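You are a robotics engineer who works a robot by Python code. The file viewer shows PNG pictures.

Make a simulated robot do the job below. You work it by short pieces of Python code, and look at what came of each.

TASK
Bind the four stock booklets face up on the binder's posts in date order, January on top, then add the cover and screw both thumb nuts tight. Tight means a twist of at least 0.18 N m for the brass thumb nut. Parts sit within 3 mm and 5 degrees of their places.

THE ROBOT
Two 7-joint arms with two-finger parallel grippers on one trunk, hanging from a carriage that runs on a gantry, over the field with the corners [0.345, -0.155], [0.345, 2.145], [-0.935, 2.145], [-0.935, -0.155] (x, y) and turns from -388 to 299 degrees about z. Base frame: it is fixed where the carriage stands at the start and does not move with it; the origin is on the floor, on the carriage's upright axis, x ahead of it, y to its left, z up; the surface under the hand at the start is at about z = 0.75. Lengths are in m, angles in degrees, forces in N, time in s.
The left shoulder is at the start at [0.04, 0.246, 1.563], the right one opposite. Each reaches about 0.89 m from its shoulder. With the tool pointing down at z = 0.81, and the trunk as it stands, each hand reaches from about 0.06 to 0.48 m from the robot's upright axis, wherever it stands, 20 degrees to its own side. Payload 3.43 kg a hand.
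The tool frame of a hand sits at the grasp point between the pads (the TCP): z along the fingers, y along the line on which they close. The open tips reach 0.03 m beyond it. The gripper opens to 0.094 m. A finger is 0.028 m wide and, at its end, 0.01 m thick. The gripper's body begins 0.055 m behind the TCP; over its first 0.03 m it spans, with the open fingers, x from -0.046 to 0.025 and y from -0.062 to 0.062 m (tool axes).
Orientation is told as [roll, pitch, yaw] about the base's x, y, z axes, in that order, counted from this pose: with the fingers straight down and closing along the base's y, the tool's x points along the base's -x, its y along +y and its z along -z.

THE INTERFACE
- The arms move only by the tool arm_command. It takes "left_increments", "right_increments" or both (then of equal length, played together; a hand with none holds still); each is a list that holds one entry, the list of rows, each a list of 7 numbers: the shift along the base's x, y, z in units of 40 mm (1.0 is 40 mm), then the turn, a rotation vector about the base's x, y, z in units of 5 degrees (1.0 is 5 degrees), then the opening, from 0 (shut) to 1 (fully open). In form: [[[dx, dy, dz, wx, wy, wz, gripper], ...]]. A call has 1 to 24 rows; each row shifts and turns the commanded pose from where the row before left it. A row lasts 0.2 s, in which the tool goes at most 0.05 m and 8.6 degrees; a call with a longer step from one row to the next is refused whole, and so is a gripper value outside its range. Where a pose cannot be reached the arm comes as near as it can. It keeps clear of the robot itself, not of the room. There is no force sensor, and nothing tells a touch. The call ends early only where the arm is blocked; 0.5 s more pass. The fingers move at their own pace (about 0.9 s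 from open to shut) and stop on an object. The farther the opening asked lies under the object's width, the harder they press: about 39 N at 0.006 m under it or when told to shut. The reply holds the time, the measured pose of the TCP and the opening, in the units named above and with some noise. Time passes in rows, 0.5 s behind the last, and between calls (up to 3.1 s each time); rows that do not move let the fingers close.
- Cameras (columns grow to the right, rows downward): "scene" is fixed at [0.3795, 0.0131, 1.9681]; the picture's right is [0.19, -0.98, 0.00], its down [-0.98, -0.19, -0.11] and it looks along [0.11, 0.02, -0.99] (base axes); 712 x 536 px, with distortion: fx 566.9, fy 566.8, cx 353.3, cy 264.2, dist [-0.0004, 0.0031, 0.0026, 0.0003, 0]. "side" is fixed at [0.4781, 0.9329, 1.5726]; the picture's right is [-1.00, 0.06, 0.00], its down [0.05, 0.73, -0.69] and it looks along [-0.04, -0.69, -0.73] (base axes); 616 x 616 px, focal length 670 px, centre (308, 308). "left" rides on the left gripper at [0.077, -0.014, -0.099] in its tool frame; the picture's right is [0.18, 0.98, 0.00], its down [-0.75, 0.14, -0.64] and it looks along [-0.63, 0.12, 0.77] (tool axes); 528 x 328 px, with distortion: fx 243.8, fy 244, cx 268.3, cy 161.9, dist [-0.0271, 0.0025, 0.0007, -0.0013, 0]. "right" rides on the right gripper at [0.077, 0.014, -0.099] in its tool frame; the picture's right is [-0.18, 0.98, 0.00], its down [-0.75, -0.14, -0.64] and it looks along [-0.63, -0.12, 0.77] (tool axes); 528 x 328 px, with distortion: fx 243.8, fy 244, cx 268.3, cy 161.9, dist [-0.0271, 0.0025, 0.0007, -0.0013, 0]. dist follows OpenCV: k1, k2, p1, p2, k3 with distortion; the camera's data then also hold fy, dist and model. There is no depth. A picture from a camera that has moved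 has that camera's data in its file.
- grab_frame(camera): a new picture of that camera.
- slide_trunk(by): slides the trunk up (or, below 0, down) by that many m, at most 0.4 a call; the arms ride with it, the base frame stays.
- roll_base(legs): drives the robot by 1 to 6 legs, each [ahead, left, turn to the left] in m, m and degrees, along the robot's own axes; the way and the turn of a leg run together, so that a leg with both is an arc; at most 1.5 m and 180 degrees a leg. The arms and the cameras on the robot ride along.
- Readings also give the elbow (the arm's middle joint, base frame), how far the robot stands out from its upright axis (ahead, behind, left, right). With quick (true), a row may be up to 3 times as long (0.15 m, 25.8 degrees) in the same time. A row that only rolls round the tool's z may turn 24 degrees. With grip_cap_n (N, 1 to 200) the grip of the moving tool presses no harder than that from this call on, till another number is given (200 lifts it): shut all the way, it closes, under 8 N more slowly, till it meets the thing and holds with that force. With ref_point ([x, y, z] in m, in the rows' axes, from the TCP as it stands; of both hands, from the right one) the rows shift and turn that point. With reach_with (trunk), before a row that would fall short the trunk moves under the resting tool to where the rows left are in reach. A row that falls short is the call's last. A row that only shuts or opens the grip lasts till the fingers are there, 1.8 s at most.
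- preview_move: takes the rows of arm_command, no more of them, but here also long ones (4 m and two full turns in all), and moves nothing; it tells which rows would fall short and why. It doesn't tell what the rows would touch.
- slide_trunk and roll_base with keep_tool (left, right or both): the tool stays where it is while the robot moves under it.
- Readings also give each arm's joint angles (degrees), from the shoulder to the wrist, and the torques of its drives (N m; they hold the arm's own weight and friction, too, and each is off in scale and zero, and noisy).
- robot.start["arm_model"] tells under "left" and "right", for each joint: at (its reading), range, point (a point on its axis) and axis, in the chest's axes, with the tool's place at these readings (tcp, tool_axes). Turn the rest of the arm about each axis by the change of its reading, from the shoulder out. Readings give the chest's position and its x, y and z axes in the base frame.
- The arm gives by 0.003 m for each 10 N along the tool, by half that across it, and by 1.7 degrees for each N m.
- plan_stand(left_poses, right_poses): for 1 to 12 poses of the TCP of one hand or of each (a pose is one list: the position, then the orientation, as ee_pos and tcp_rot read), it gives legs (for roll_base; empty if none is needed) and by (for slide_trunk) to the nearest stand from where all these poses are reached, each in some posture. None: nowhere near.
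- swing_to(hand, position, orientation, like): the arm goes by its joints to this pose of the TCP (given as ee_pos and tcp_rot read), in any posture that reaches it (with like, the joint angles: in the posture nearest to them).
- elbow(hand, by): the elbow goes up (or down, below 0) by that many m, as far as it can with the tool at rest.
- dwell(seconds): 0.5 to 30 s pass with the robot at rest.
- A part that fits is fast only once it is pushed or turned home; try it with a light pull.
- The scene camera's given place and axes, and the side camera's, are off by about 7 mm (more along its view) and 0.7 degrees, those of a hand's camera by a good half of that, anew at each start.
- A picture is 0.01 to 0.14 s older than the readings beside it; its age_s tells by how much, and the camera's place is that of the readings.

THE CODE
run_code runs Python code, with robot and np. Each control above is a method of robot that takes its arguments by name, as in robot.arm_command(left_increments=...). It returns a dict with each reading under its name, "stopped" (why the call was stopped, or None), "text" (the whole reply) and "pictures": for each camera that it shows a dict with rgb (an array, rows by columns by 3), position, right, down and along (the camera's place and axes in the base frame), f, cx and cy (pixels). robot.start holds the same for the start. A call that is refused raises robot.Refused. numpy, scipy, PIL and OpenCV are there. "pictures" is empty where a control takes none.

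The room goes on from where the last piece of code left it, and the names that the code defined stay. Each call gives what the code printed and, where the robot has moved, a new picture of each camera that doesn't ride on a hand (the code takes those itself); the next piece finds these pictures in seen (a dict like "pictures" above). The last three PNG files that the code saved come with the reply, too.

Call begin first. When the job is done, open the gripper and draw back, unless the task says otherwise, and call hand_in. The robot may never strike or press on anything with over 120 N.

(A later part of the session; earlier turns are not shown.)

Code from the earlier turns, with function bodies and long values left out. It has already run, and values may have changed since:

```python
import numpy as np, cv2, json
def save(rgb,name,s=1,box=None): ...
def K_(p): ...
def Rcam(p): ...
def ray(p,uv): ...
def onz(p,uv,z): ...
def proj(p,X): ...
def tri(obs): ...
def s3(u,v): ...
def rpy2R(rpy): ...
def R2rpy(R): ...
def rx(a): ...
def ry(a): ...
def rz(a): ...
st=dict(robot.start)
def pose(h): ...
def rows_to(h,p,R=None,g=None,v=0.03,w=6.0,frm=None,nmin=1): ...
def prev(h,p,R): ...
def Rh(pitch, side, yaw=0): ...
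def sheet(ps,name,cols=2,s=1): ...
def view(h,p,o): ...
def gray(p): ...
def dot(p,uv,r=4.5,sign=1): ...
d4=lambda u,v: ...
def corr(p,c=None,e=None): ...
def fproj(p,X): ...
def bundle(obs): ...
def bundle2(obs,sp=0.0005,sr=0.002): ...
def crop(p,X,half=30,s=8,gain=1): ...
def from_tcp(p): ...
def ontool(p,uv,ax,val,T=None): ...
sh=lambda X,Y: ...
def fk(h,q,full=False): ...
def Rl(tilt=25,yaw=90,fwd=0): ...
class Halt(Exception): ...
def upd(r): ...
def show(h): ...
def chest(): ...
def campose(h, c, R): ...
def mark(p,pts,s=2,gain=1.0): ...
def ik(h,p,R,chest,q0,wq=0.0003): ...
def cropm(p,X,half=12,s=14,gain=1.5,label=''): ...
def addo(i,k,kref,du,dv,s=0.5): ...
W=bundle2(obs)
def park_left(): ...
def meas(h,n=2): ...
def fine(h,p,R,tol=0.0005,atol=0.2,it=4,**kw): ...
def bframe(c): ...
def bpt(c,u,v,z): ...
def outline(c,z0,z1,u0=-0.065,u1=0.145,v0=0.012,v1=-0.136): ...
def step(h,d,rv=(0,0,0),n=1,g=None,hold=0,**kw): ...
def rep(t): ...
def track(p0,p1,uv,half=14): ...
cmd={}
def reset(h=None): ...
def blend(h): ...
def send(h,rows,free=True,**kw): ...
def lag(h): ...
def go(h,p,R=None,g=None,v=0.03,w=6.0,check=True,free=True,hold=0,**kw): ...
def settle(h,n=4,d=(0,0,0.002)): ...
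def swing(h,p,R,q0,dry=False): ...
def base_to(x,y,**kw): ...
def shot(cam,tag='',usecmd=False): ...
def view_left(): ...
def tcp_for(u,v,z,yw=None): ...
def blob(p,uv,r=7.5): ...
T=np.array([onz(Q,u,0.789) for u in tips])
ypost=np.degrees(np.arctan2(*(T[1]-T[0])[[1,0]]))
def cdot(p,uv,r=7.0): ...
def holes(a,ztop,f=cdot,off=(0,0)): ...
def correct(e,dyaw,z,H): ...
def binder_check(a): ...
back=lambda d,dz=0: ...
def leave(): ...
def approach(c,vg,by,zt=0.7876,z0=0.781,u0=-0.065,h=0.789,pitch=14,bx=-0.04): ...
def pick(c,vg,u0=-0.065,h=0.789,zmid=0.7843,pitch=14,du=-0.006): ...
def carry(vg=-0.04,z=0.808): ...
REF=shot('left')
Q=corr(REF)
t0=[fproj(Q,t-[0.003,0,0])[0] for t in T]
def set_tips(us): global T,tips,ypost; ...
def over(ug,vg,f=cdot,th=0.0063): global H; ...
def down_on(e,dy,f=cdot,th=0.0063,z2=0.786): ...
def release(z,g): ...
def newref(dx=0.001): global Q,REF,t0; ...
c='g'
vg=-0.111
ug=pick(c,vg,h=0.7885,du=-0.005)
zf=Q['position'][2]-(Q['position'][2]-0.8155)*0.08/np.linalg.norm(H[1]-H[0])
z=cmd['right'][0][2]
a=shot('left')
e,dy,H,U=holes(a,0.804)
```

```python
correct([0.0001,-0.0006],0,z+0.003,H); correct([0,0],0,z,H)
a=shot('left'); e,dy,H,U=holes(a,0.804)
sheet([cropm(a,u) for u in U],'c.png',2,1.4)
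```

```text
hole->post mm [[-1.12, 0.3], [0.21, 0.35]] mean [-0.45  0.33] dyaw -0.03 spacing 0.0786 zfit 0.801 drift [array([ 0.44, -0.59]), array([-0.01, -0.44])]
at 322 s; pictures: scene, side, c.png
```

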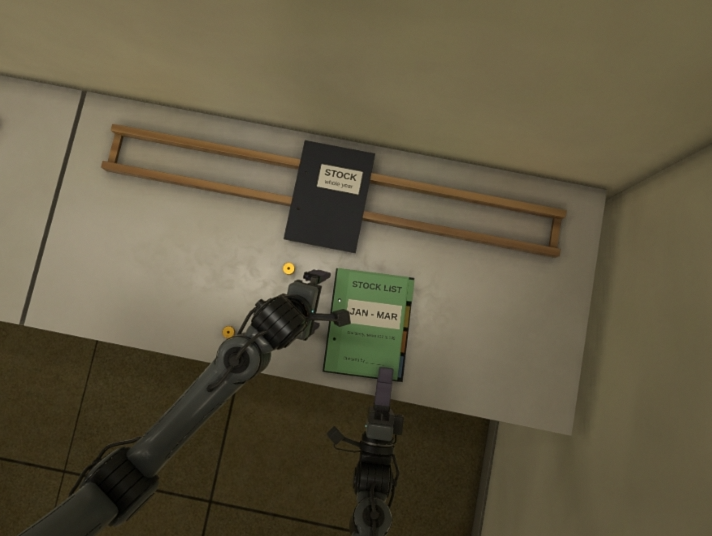

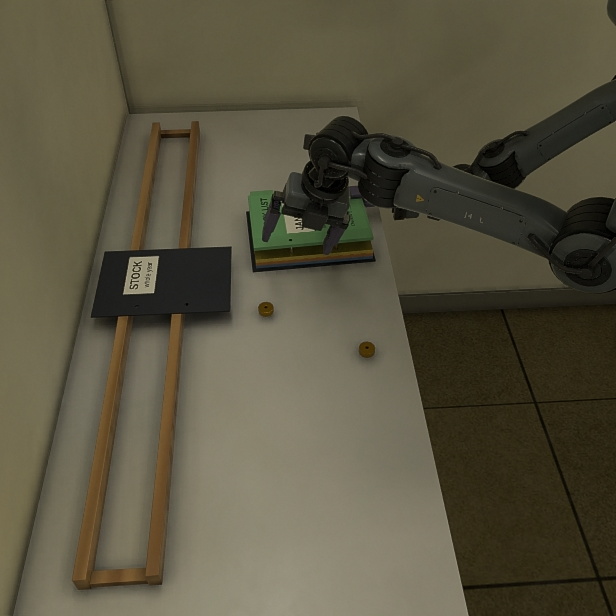

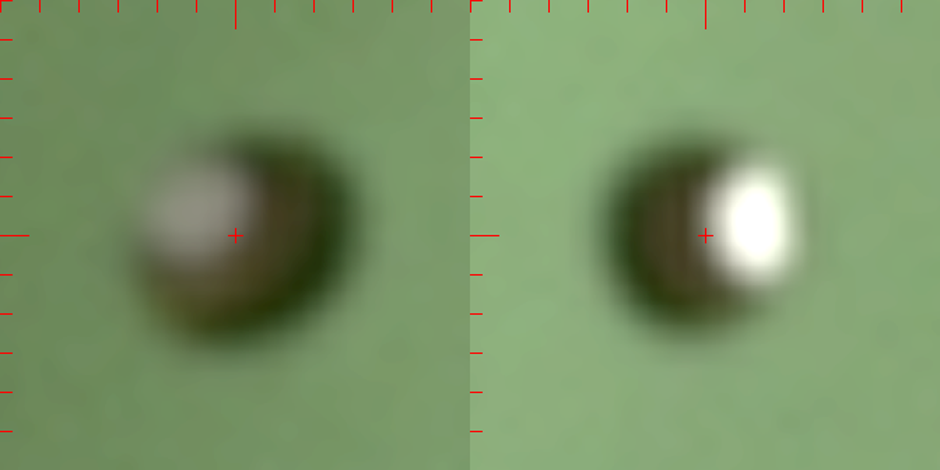

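```python
down_on([-0.0002,0.0],0.0,z2=0.7905)
d=shot('side'); save(crop(d,(T[0]+T[1])/2,70,7,1.5),'d.png'); b=shot('right'); save(mark(b,[],2,1.4),'r.png')
```

```text
(array([ 0.5,  1. , -0.6]), array([-0.1,  0.2,  0.2]))
hole->post mm [[-0.75, 0.15], [0.46, 0.23]] mean [-0.15  0.19] dyaw 0.01 spacing 0.0787 zfit 0.7948 drift [array([ 0.24, -0.36]), array([ 0.  , -0.28])]
(array([-0.2,  0.5, -0.5]), array([-0.1,  0.2,  0.2]))
hole->post mm [[-0.46, 0.03], [0.44, 0.1]] mean [-0.01  0.07] dyaw 0.01 spacing 0.079 zfit 0.792 drift [array([ 0.36, -0.46]), array([ 0.01, -0.35])]
at 325 s; pictures: scene, side, c.png, d.png, r.png
```

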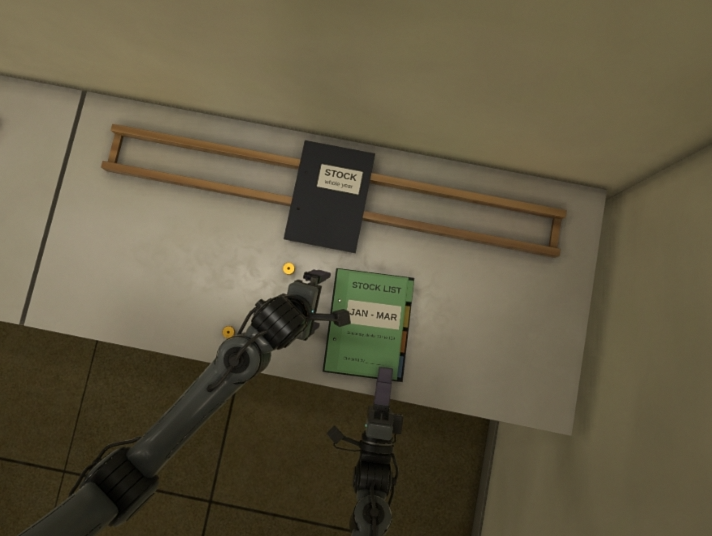

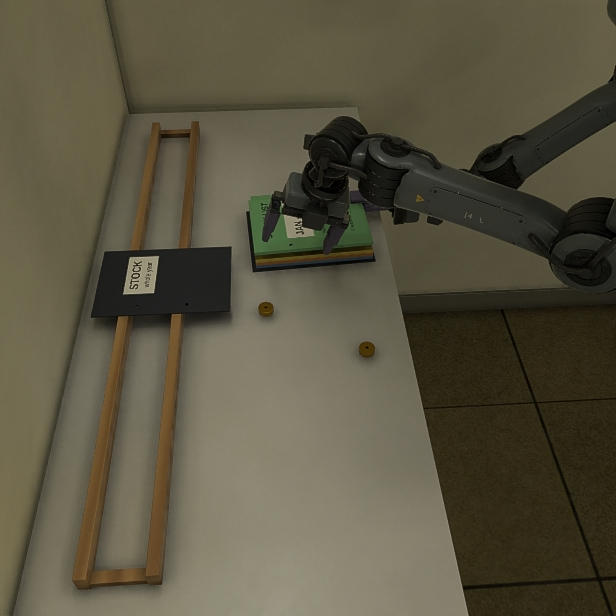

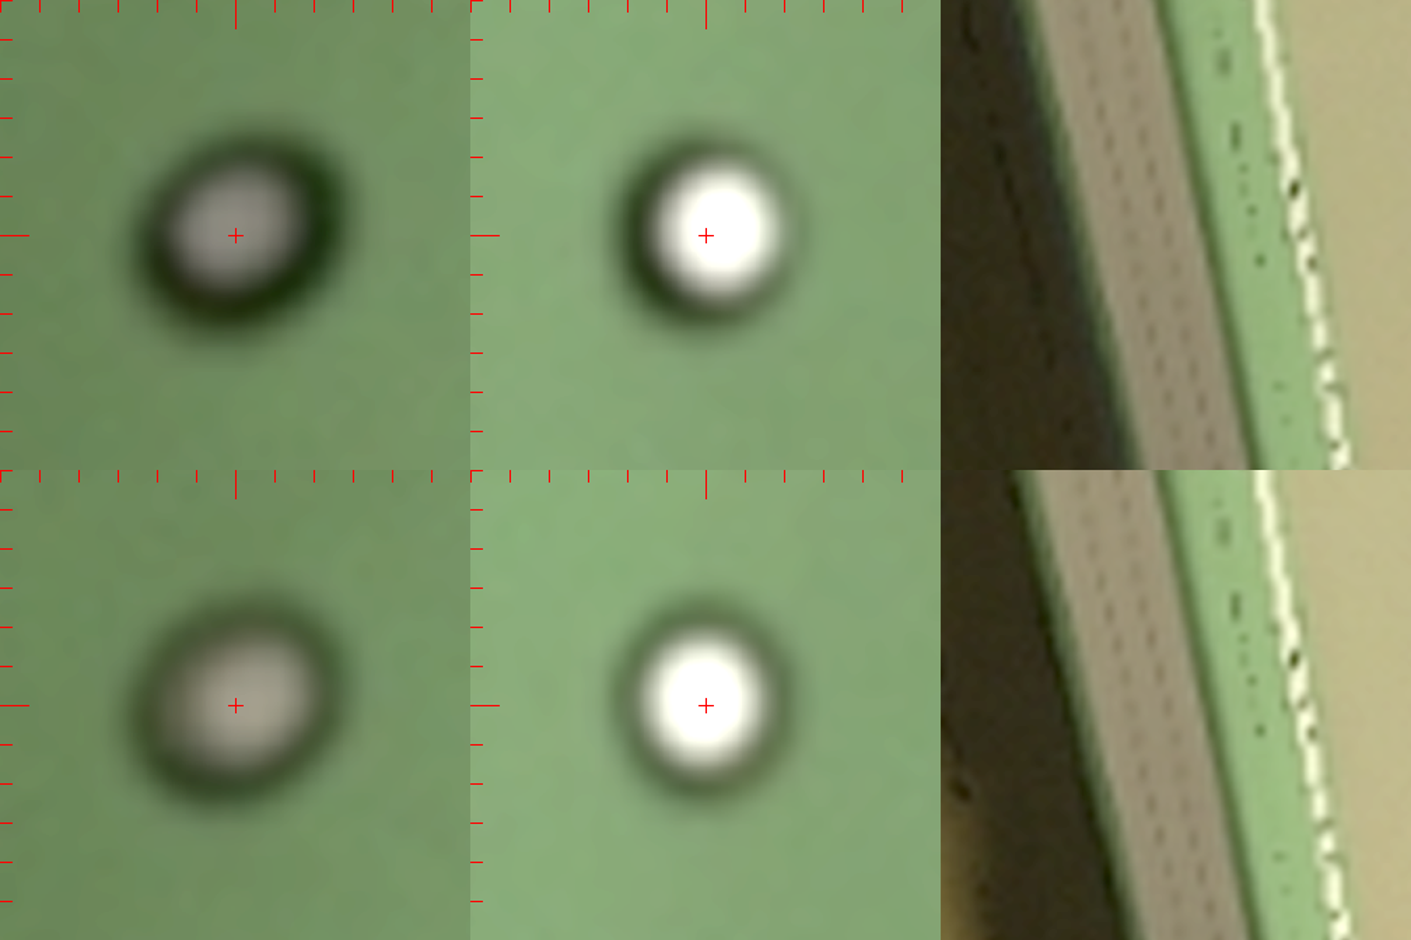

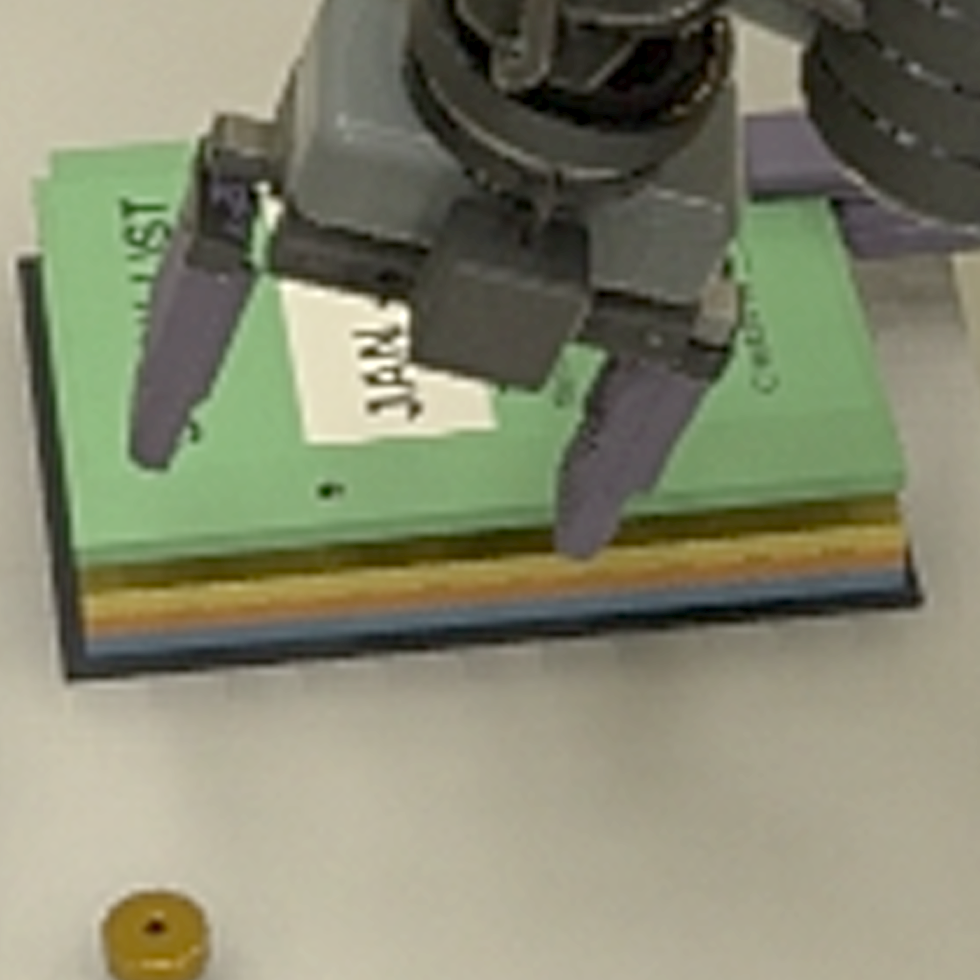

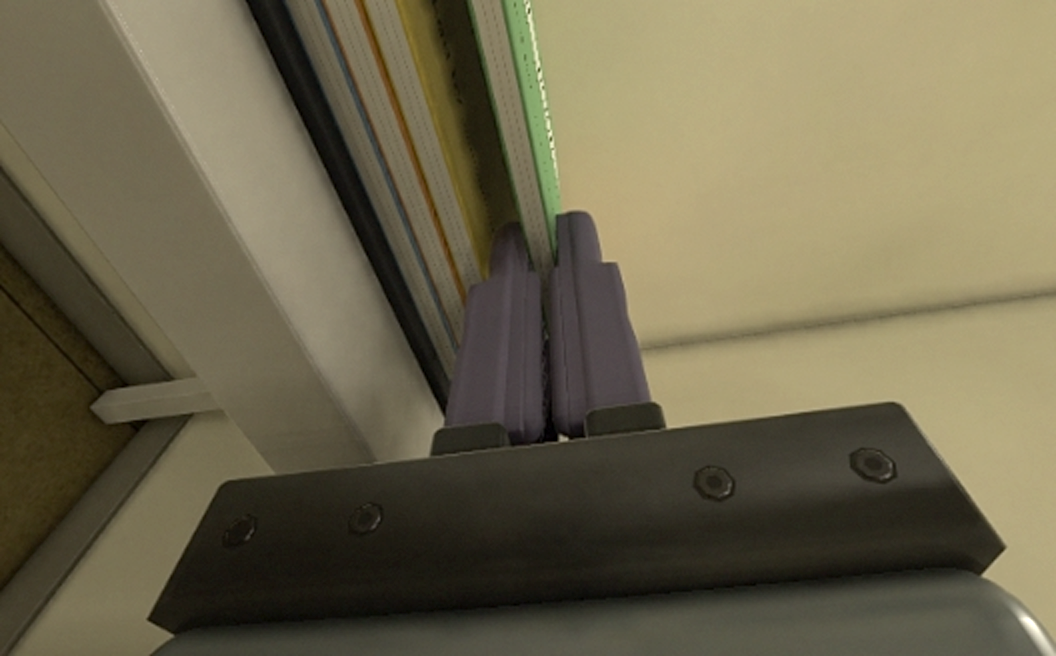

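```python
step('right',(0,0,0),g=0.115,hold=3); print(st['right_opening'],lag('right'))
release(0.7940,0.175)
```

```text
0.0103 (array([ 2.2, -0. ,  0.3]), array([-0.1,  0.2, -0.3]))
0.0165 (array([ 1.2,  1. , -0.5]), array([-0.1,  0.3, -0.3]))
tips moved px [array([-0. , -0.1])] [array([ 0.1, -1.1]), array([-82.8, -10.7])]
at 333 s; pictures: scene, side, c.png
```

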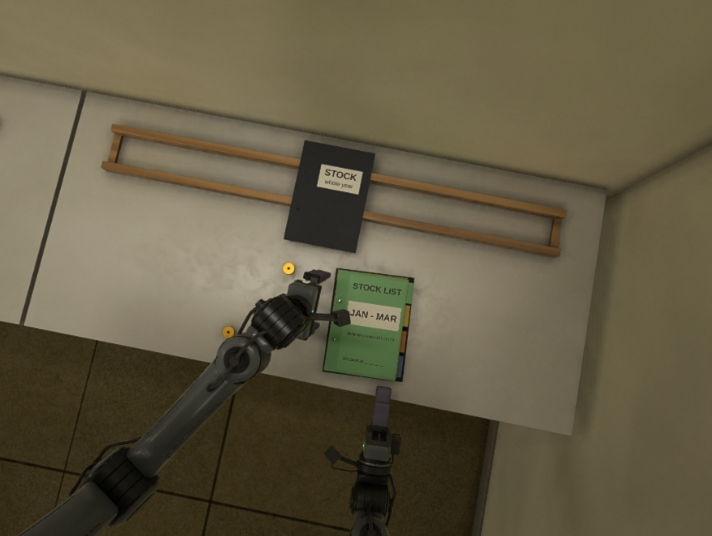

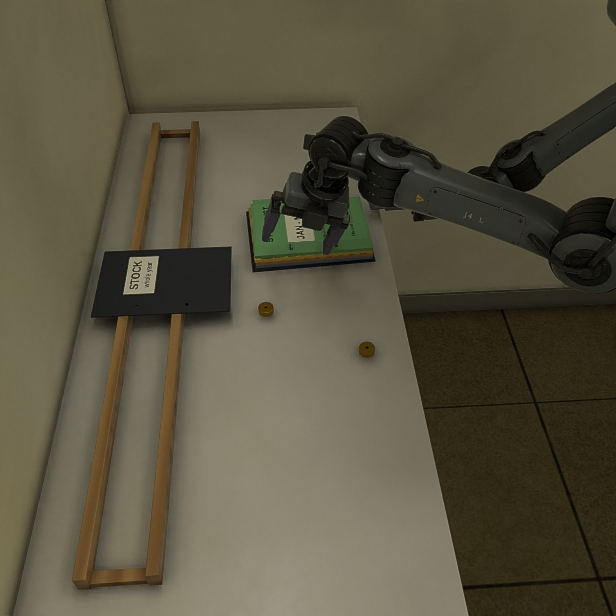

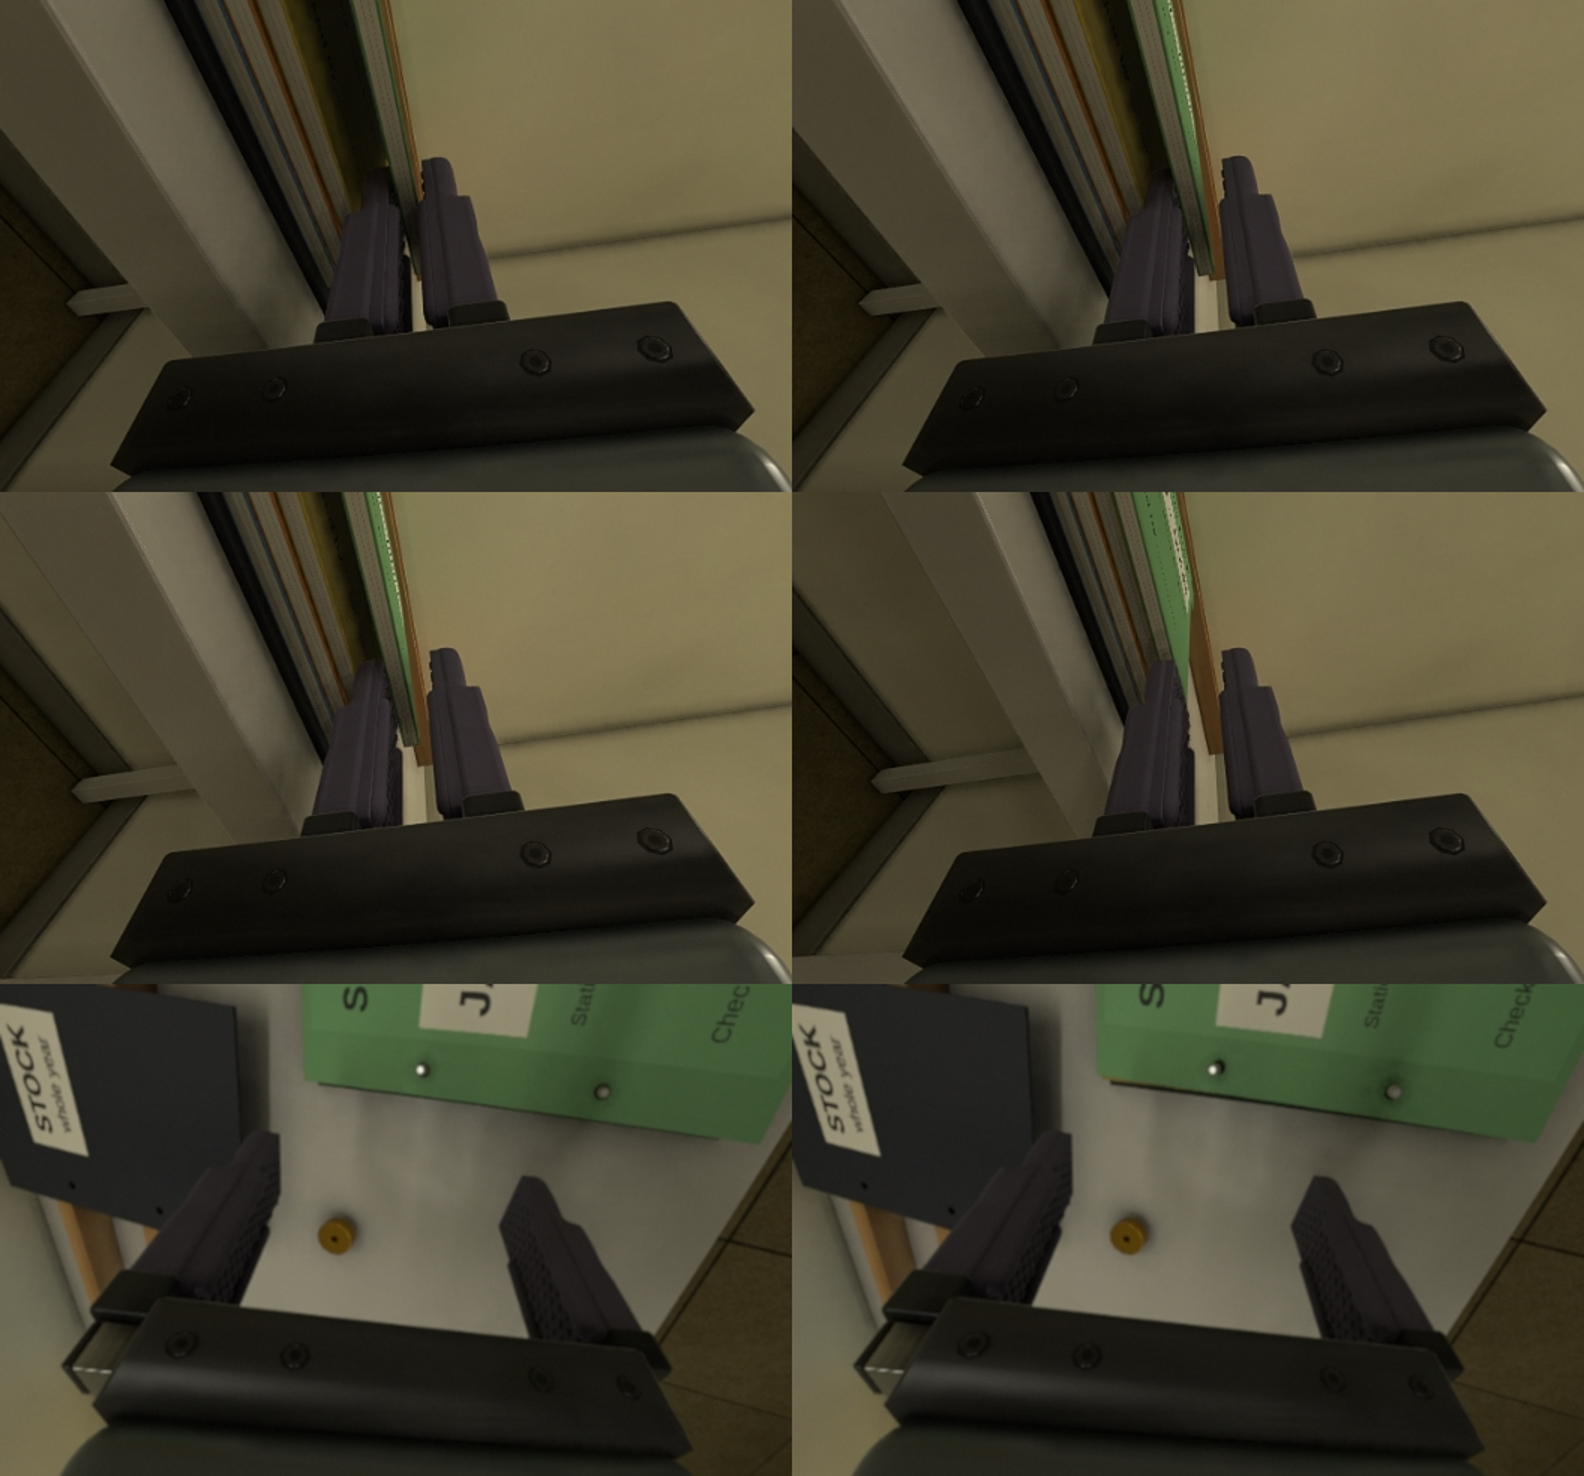

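```python
leave()
c='c'; vg=-0.055
def approach(c,vg,by,zt=0.7876,z0=0.781,u0=-0.065,h=0.789,pitch=14,bx=-0.04,hi=None):
    o,yaw=bframe(c); Rg=Rh(pitch,1,yaw)
    go('right',[chest()[0]+0.50,chest()[1]-0.22,0.88],Rg)
    base_to(bx,by); show('right')
    go('right',bpt(c,u0-0.047,vg,0.86),Rg); settle('right',4); go('right',bpt(c,u0-0.040,vg,0.822),Rg,v=0.02)
    show('right'); print(lag('right'))
approach(c,vg,0.34,u0=-0.070)
b=shot('right',usecmd=True); save(mark(b,outline(c,0.781,0.7837,-0.07,0.15,0.0175,-0.138)+[W['nA']],2,1.3),'r.png')
d=shot('side'); save(crop(d,pose('right')[0]+[-0.07,0,0],80,6,1.5),'d.png')
```

```text
left ik [  0.   5.   0. 110.  10. -60.  60.] 0.0 elbow [-0.01  0.43  0.99]
left [0.488, 0.4638, 0.9672] [-45.9, -24.0, 79.1] open 0.094 q [-0.2, 6.9, -1.1, 110.3, 9.8, -60.3, 62.6] elbow [-0.0044, 0.4434, 0.9938] t 337.2
base [-0.0374, 0.3394, -0.2] [-0.0427  0.3383  1.3301] [0.625, 0.095, 0.349, 0.308]
right [0.4592, 0.1175, 0.8801] [75.8, 0.1, -90.2] open 0.0234 q [-18.6, -5.2, 0.3, 101.8, -0.8, -7.2, 85.1] elbow [-0.0809, 0.1243, 0.9982] t 341.3
right [0.5117, 0.1214, 0.822] [76.5, 0.2, -89.7] open 0.0234 q [-7.1, -4.9, 1.4, 82.0, -1.3, 1.5, 85.1] elbow [-0.014, 0.1208, 0.991] t 345.4
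(array([-1. , -0.4,  0. ]), array([ 0.2, -0.4,  0.2]))
at 345 s; pictures: scene, side, r.png, d.png
```

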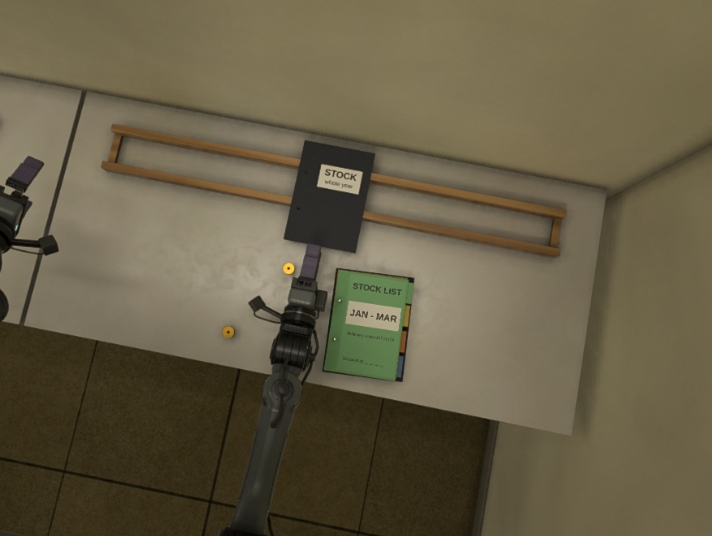

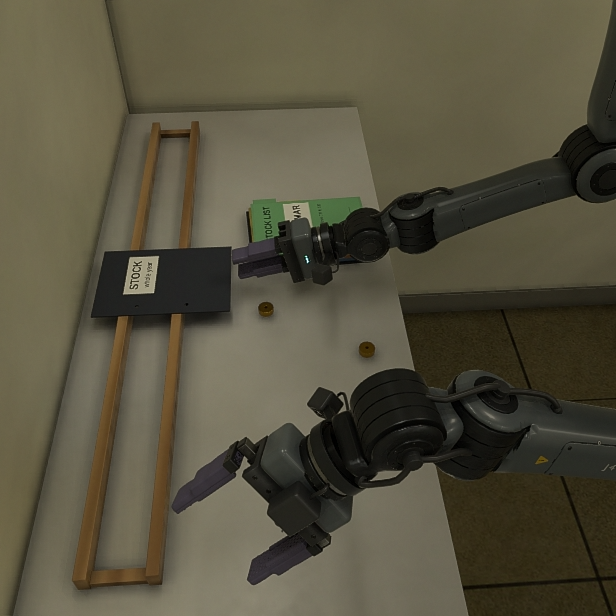

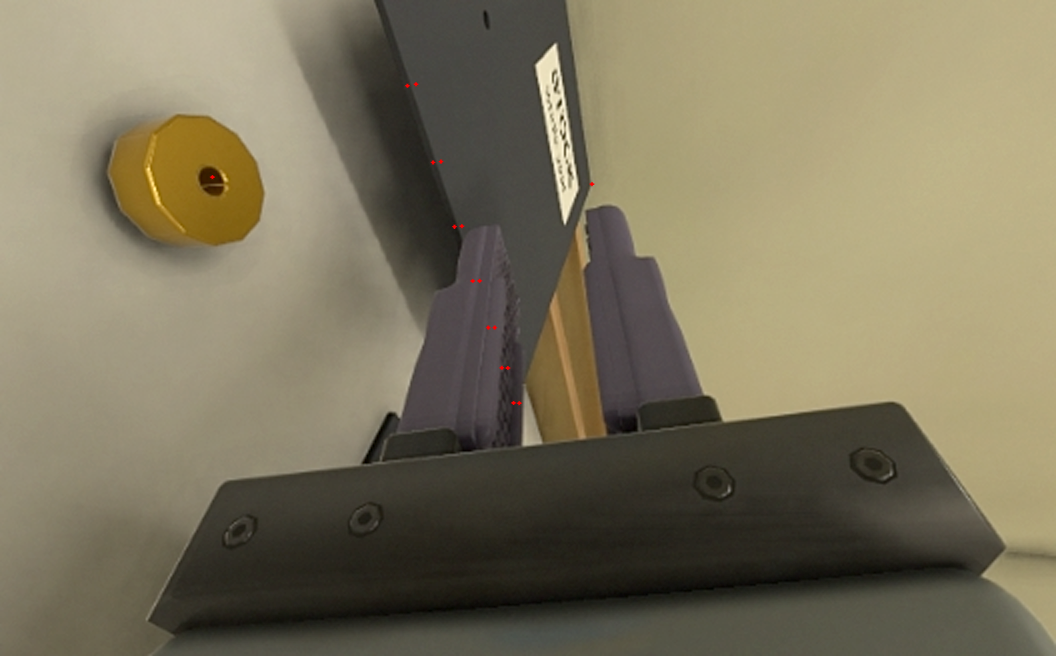

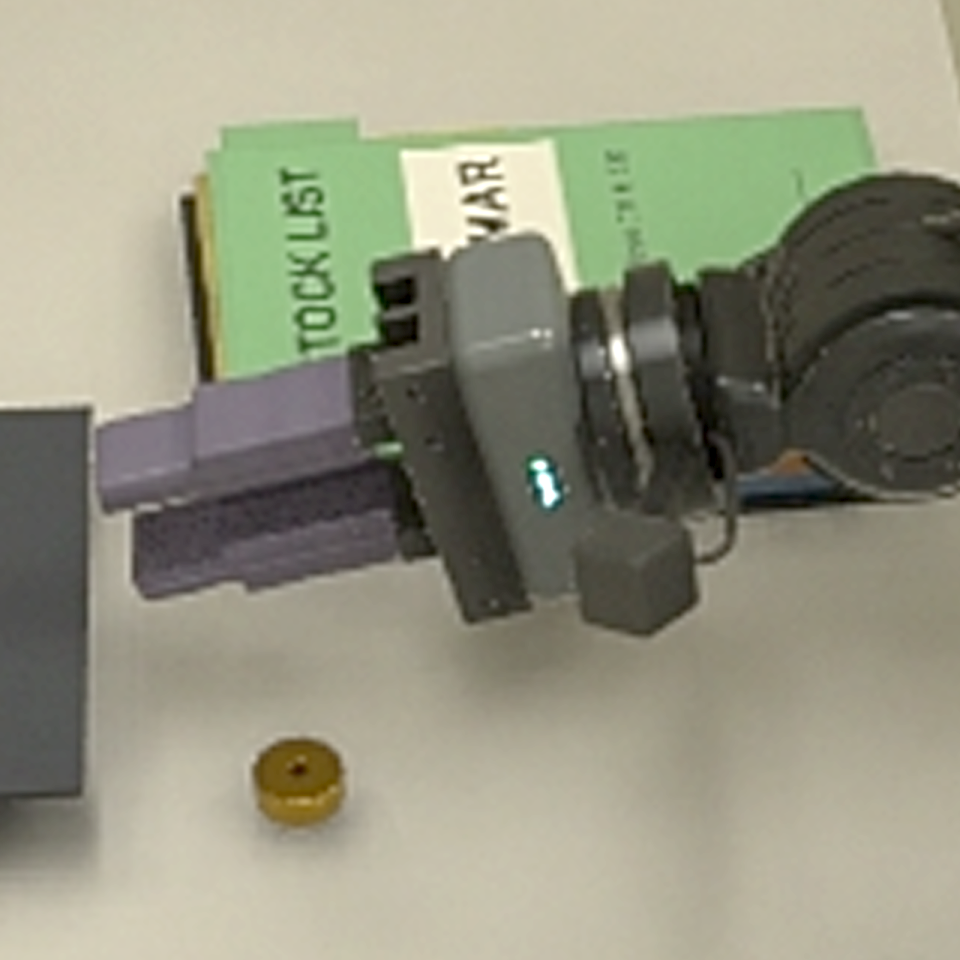

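```python
NUTSHOT=b
o,yaw=bframe(c)
go('right',bpt(c,-0.108,vg,0.7885),Rh(14,1,yaw),v=0.006); print(lag('right'))
b=shot('right',usecmd=True); save(mark(b,outline(c,0.781,0.7837,-0.07,0.15,0.0175,-0.138)+[W['nA']],2,1.3),'l.png')
assert np.abs(lag('right')[0]).max()<2.5
ug=pick(c,vg,u0=-0.070,h=0.7885,zmid=0.7823,du=-0.007)
```

```text
(array([-0.8,  0.8,  0.1]), array([ 0.2, -0.4,  0.2]))
(array([-0.9, -0.9, -0.2]), array([-0.1, -0.2, -0.1]))
0.0023 (array([0.2, 0.2, 0.6]), array([ 0.1, -0.1, -0. ]))
0.0023 (array([ 0.5,  0.5, -0.4]), array([ 0.1, -0.1, -0. ]))
at 354 s; pictures: scene, side, l.png, r.png
```

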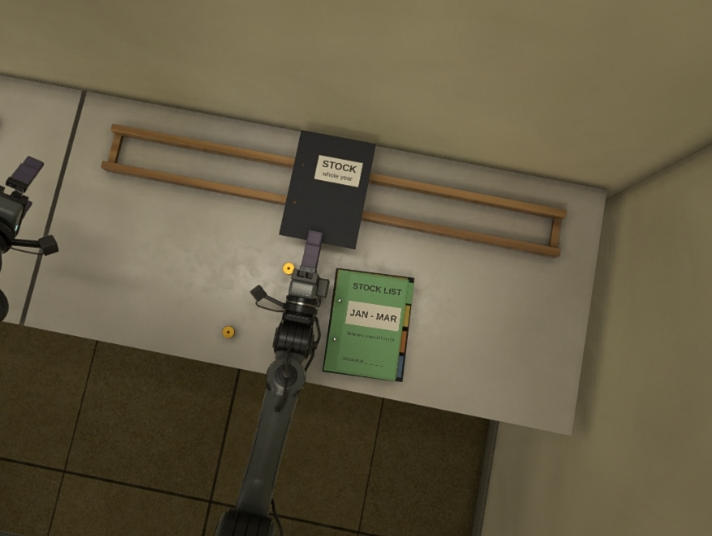

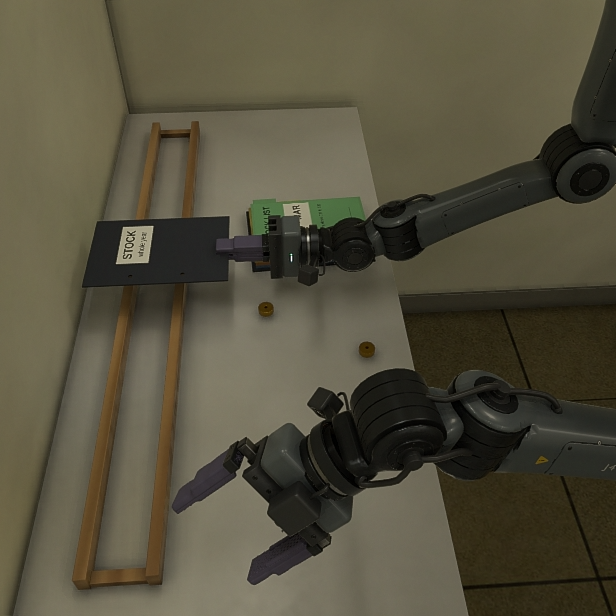

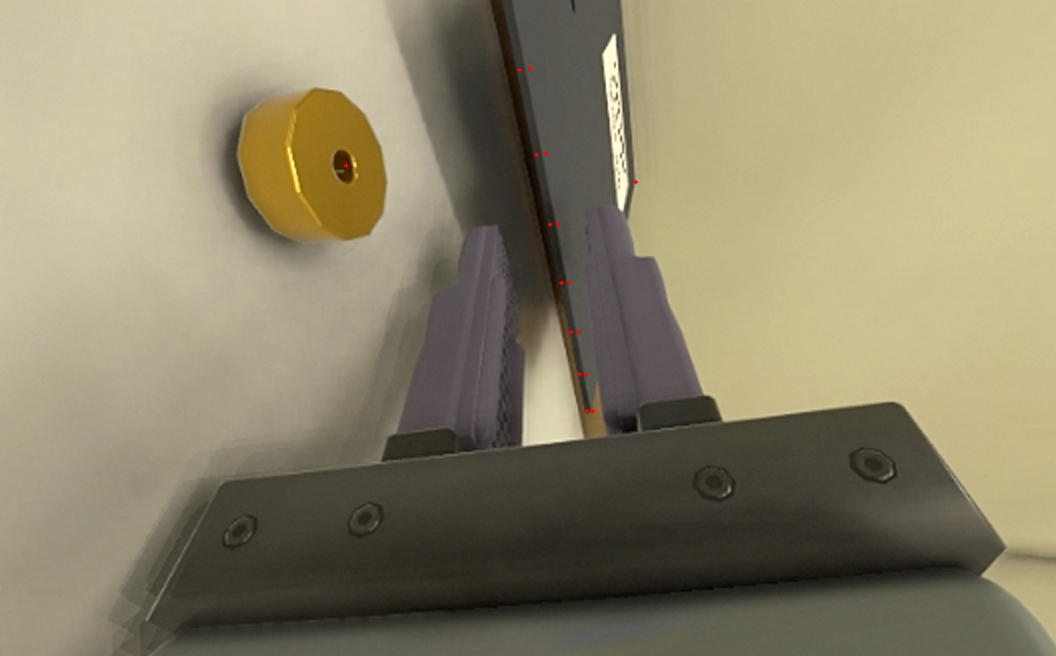

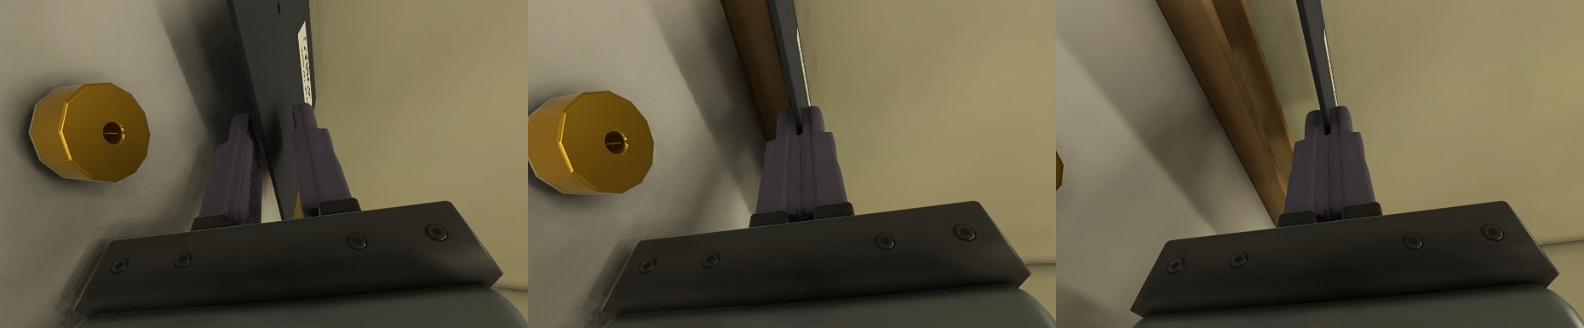

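```python
def carry(vg=-0.04,z=0.808,ug=-0.071):
    go('right',[chest()[0]+0.42,chest()[1]-0.235,0.86],Rh(0,1,ypost),v=0.02)
    base_to(-0.08,0.16)
    p=tcp_for(ug,vg-0.048,0.85); go('right',p,Rh(0,1,ypost),v=0.02); p[2]=z; go('right',p,v=0.01); show('right')
    view_left()
carry(vg,0.810,ug)
newref(0.0)
save(mark(REF,[],2),'l.png')
```

```text
base [-0.0855, 0.1602, -0.2] [-0.0842  0.1584  1.3309] [0.624, 0.162, 0.348, 0.305]
right [0.2963, -0.0593, 0.811] [90.1, 0.2, -86.5] open 0.0023 q [-29.9, -2.1, 0.9, 89.2, -6.4, 30.5, 85.4] elbow [-0.185, -0.0722, 1.0203] t 360.4
left [0.4326, 0.0978, 0.8626] [-17.2, 9.7, 84.6] open 0.094 q [17.8, -8.4, -30.6, 78.7, -13.1, -78.2, 131.4] elbow [0.0839, 0.3379, 1.0203] t 367.8
[array([401.4236,  70.2358]), array([283.6769,  55.5285])]
at 368 s; pictures: scene, side, c.png, l.png
```

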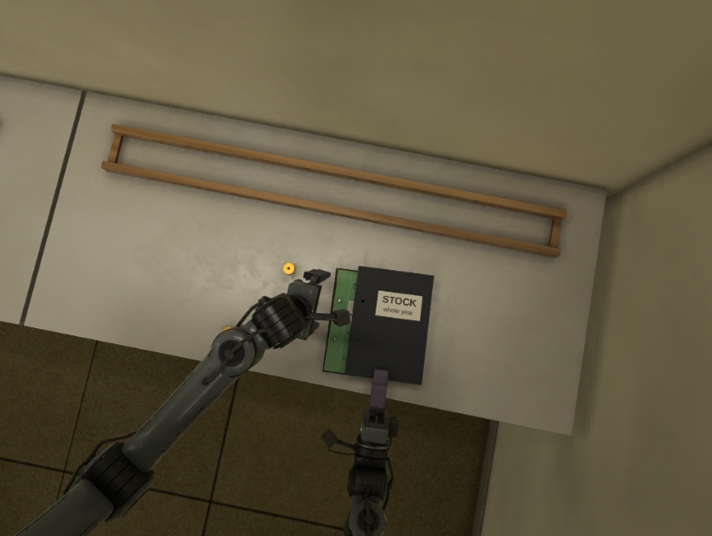

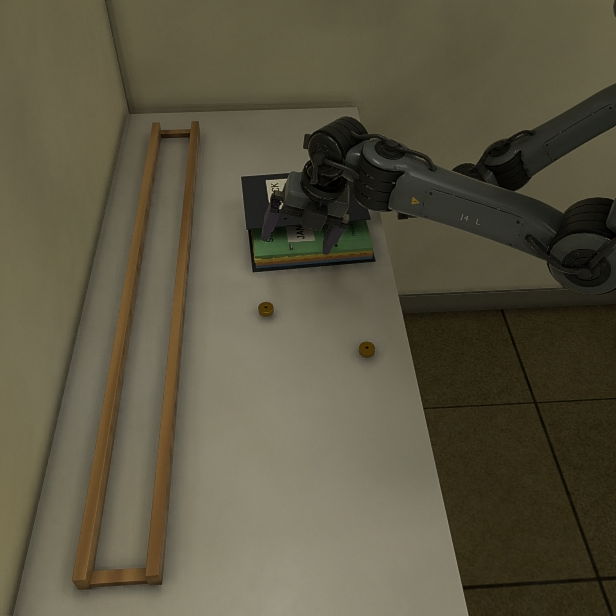

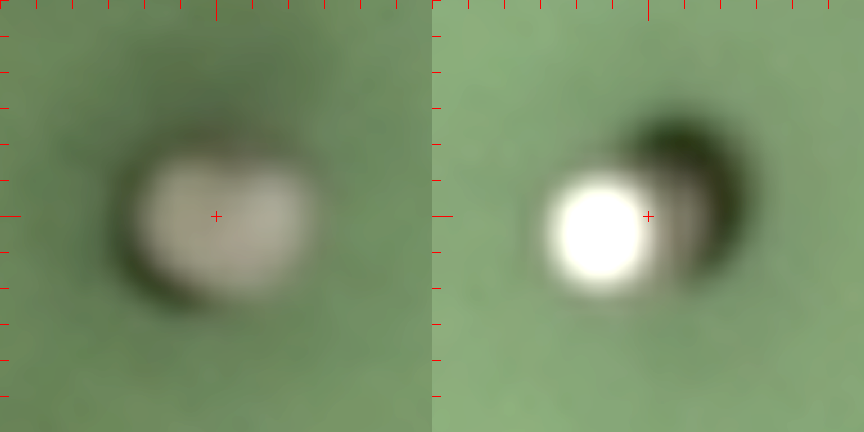

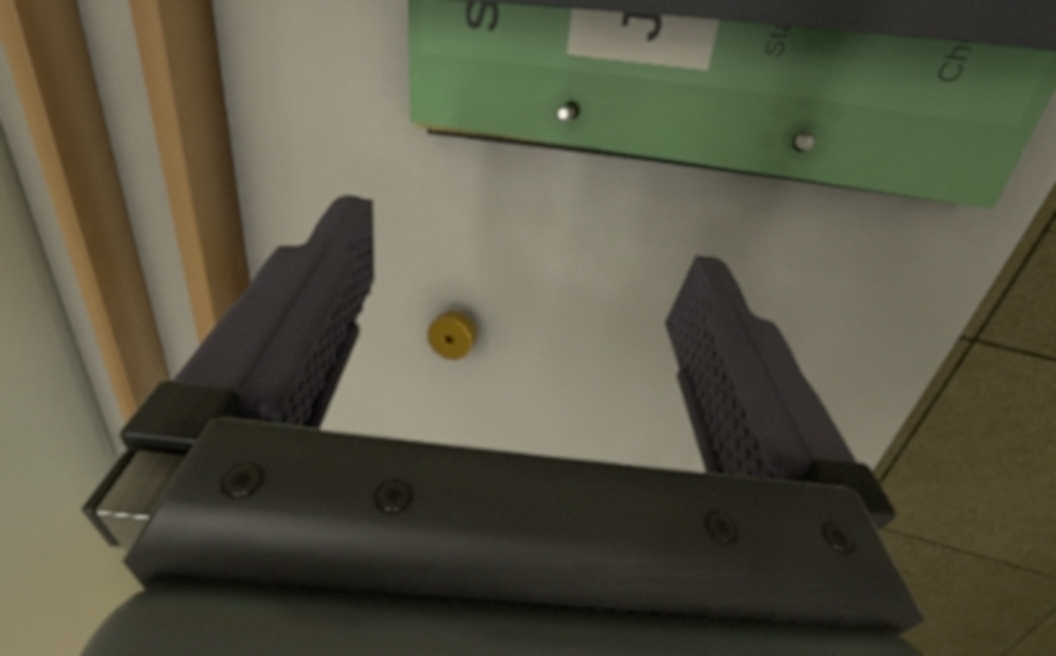

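```python
set_tips([t0[0]+[0.55,0.2],t0[1]+[-1.6,0.8]])
go('right',tcp_for(ug-0.002,vg-0.009,0.806),Rh(0,1,ypost),v=0.01); upd(robot.dwell(seconds=0.5))
a=shot('left'); save(mark(a,[],2,1.5),'l.png')
def gdot(p,uv,r=7.0):
    I=np.asarray(p['rgb']).astype(float); g=I[...,1]-0.5*(I[...,0]+I[...,2]); uv=np.array(uv,float)
    for _ in range(6):
        x0,y0=np.round(uv).astype(int); n=int(r+4)
        ys,xs=np.mgrid[max(0,y0-n):y0+n+1,x0-n:x0+n+1]
        d=np.hypot(xs-uv[0],ys-uv[1]); G=g[ys,xs]; bg=np.median(G[(d>r)&(d<r+3)]); hi=np.percentile(G[d<r],92)
        w=np.clip(((G-bg)/(hi-bg)-0.25)/0.5,0,1)*(d<=r); uv=np.array([(w*xs).sum(),(w*ys).sum()])/w.sum()
    return uv
e,dy,H,U=holes(a,0.8075,gdot,off=(0,-0.008))
sheet([cropm(a,u,gain=2.5) for u in U],'c.png',2,1.4)
```

```text
[[0.3672 0.047  0.789 ]
 [0.4471 0.0521 0.789 ]] 0.0801 3.65
hole->post mm [[-2.61, 9.4], [-1.54, 9.54]] mean [-2.07  9.47] dyaw 0.05 spacing 0.079 zfit 0.8055 drift [array([-0.12,  0.21]), array([-0.46,  0.02])]
at 369 s; pictures: scene, side, l.png, c.png
```

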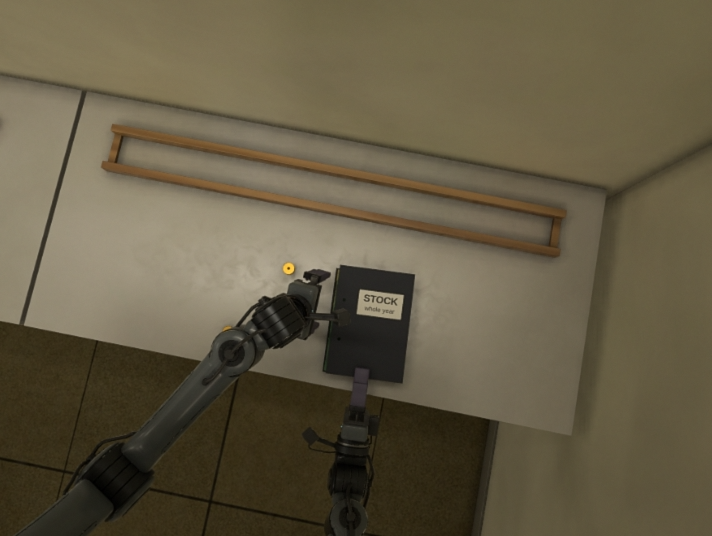

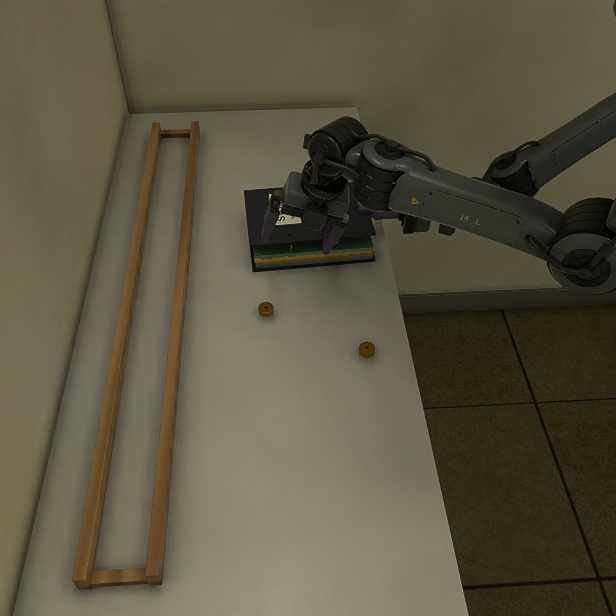

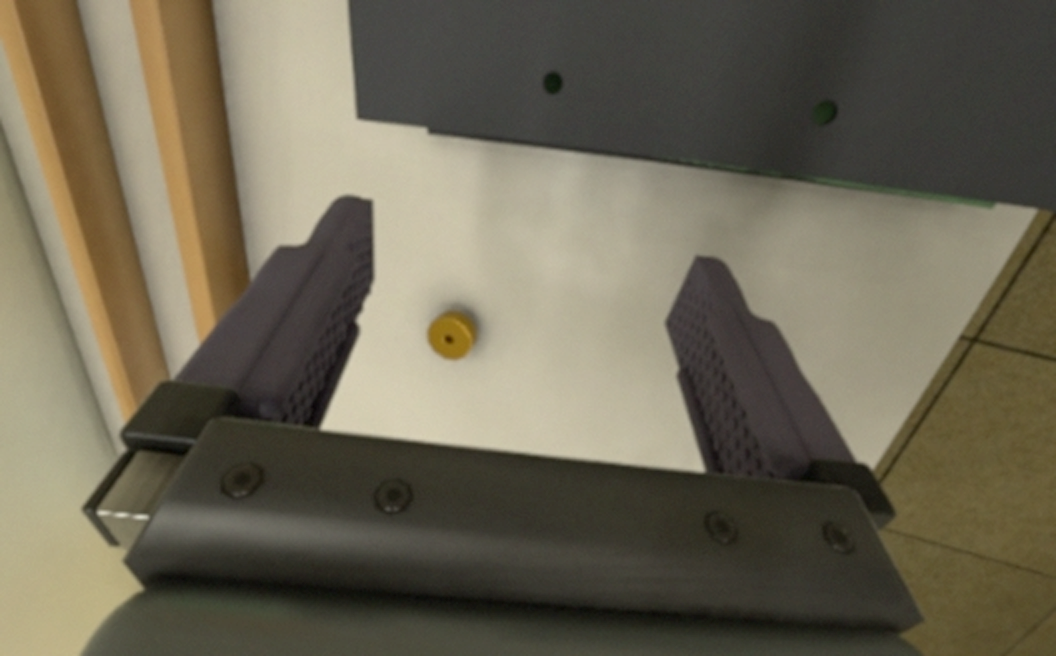

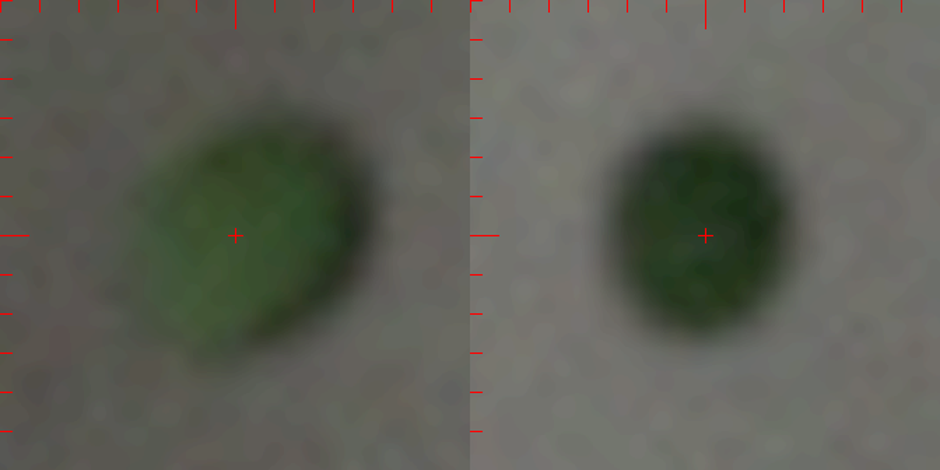

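```python
p,R=cmd['right']; m=H.mean(0); p2=m+rz(dy)@(p-m)+[e[0]+0.0001,e[1]+0.0001,0]; p2[2]=0.8095
Rc=rz(ypost)@ry(2.5)@rz(-ypost)@rz(dy)@R
go('right',p2,Rc,v=0.004,w=1,free=False); p2=p2.copy(); p2[2]=0.8055; go('right',p2,Rc,v=0.004,free=False); upd(robot.dwell(seconds=0.5)); print(lag('right'))
def cview(ztcp):
    a=shot('left'); b=shot('right')
    zs=[ztcp+0.0012-0.079*0.0437,ztcp+0.0012-0.159*0.0437]
    dr=(track(REF,a,fproj(Q,W['nA'])[0],10)-fproj(Q,W['nA'])[0]); print('drift',dr.round(2))
    return [cropm(a,fproj(Q,[t[0],t[1],z])[0]+dr*1.1,gain=2.5) for t,z in zip(T,zs)]+[crop(b,[255,28],28,6,1.6)]
sheet(cview(0.8055),'c.png',3,1.5)
```

```text
(array([ 1. , -1.6,  0.8]), array([-0.1,  0.3,  0.4]))
drift [-0.2   0.29]
at 372 s; pictures: scene, side, c.png
```

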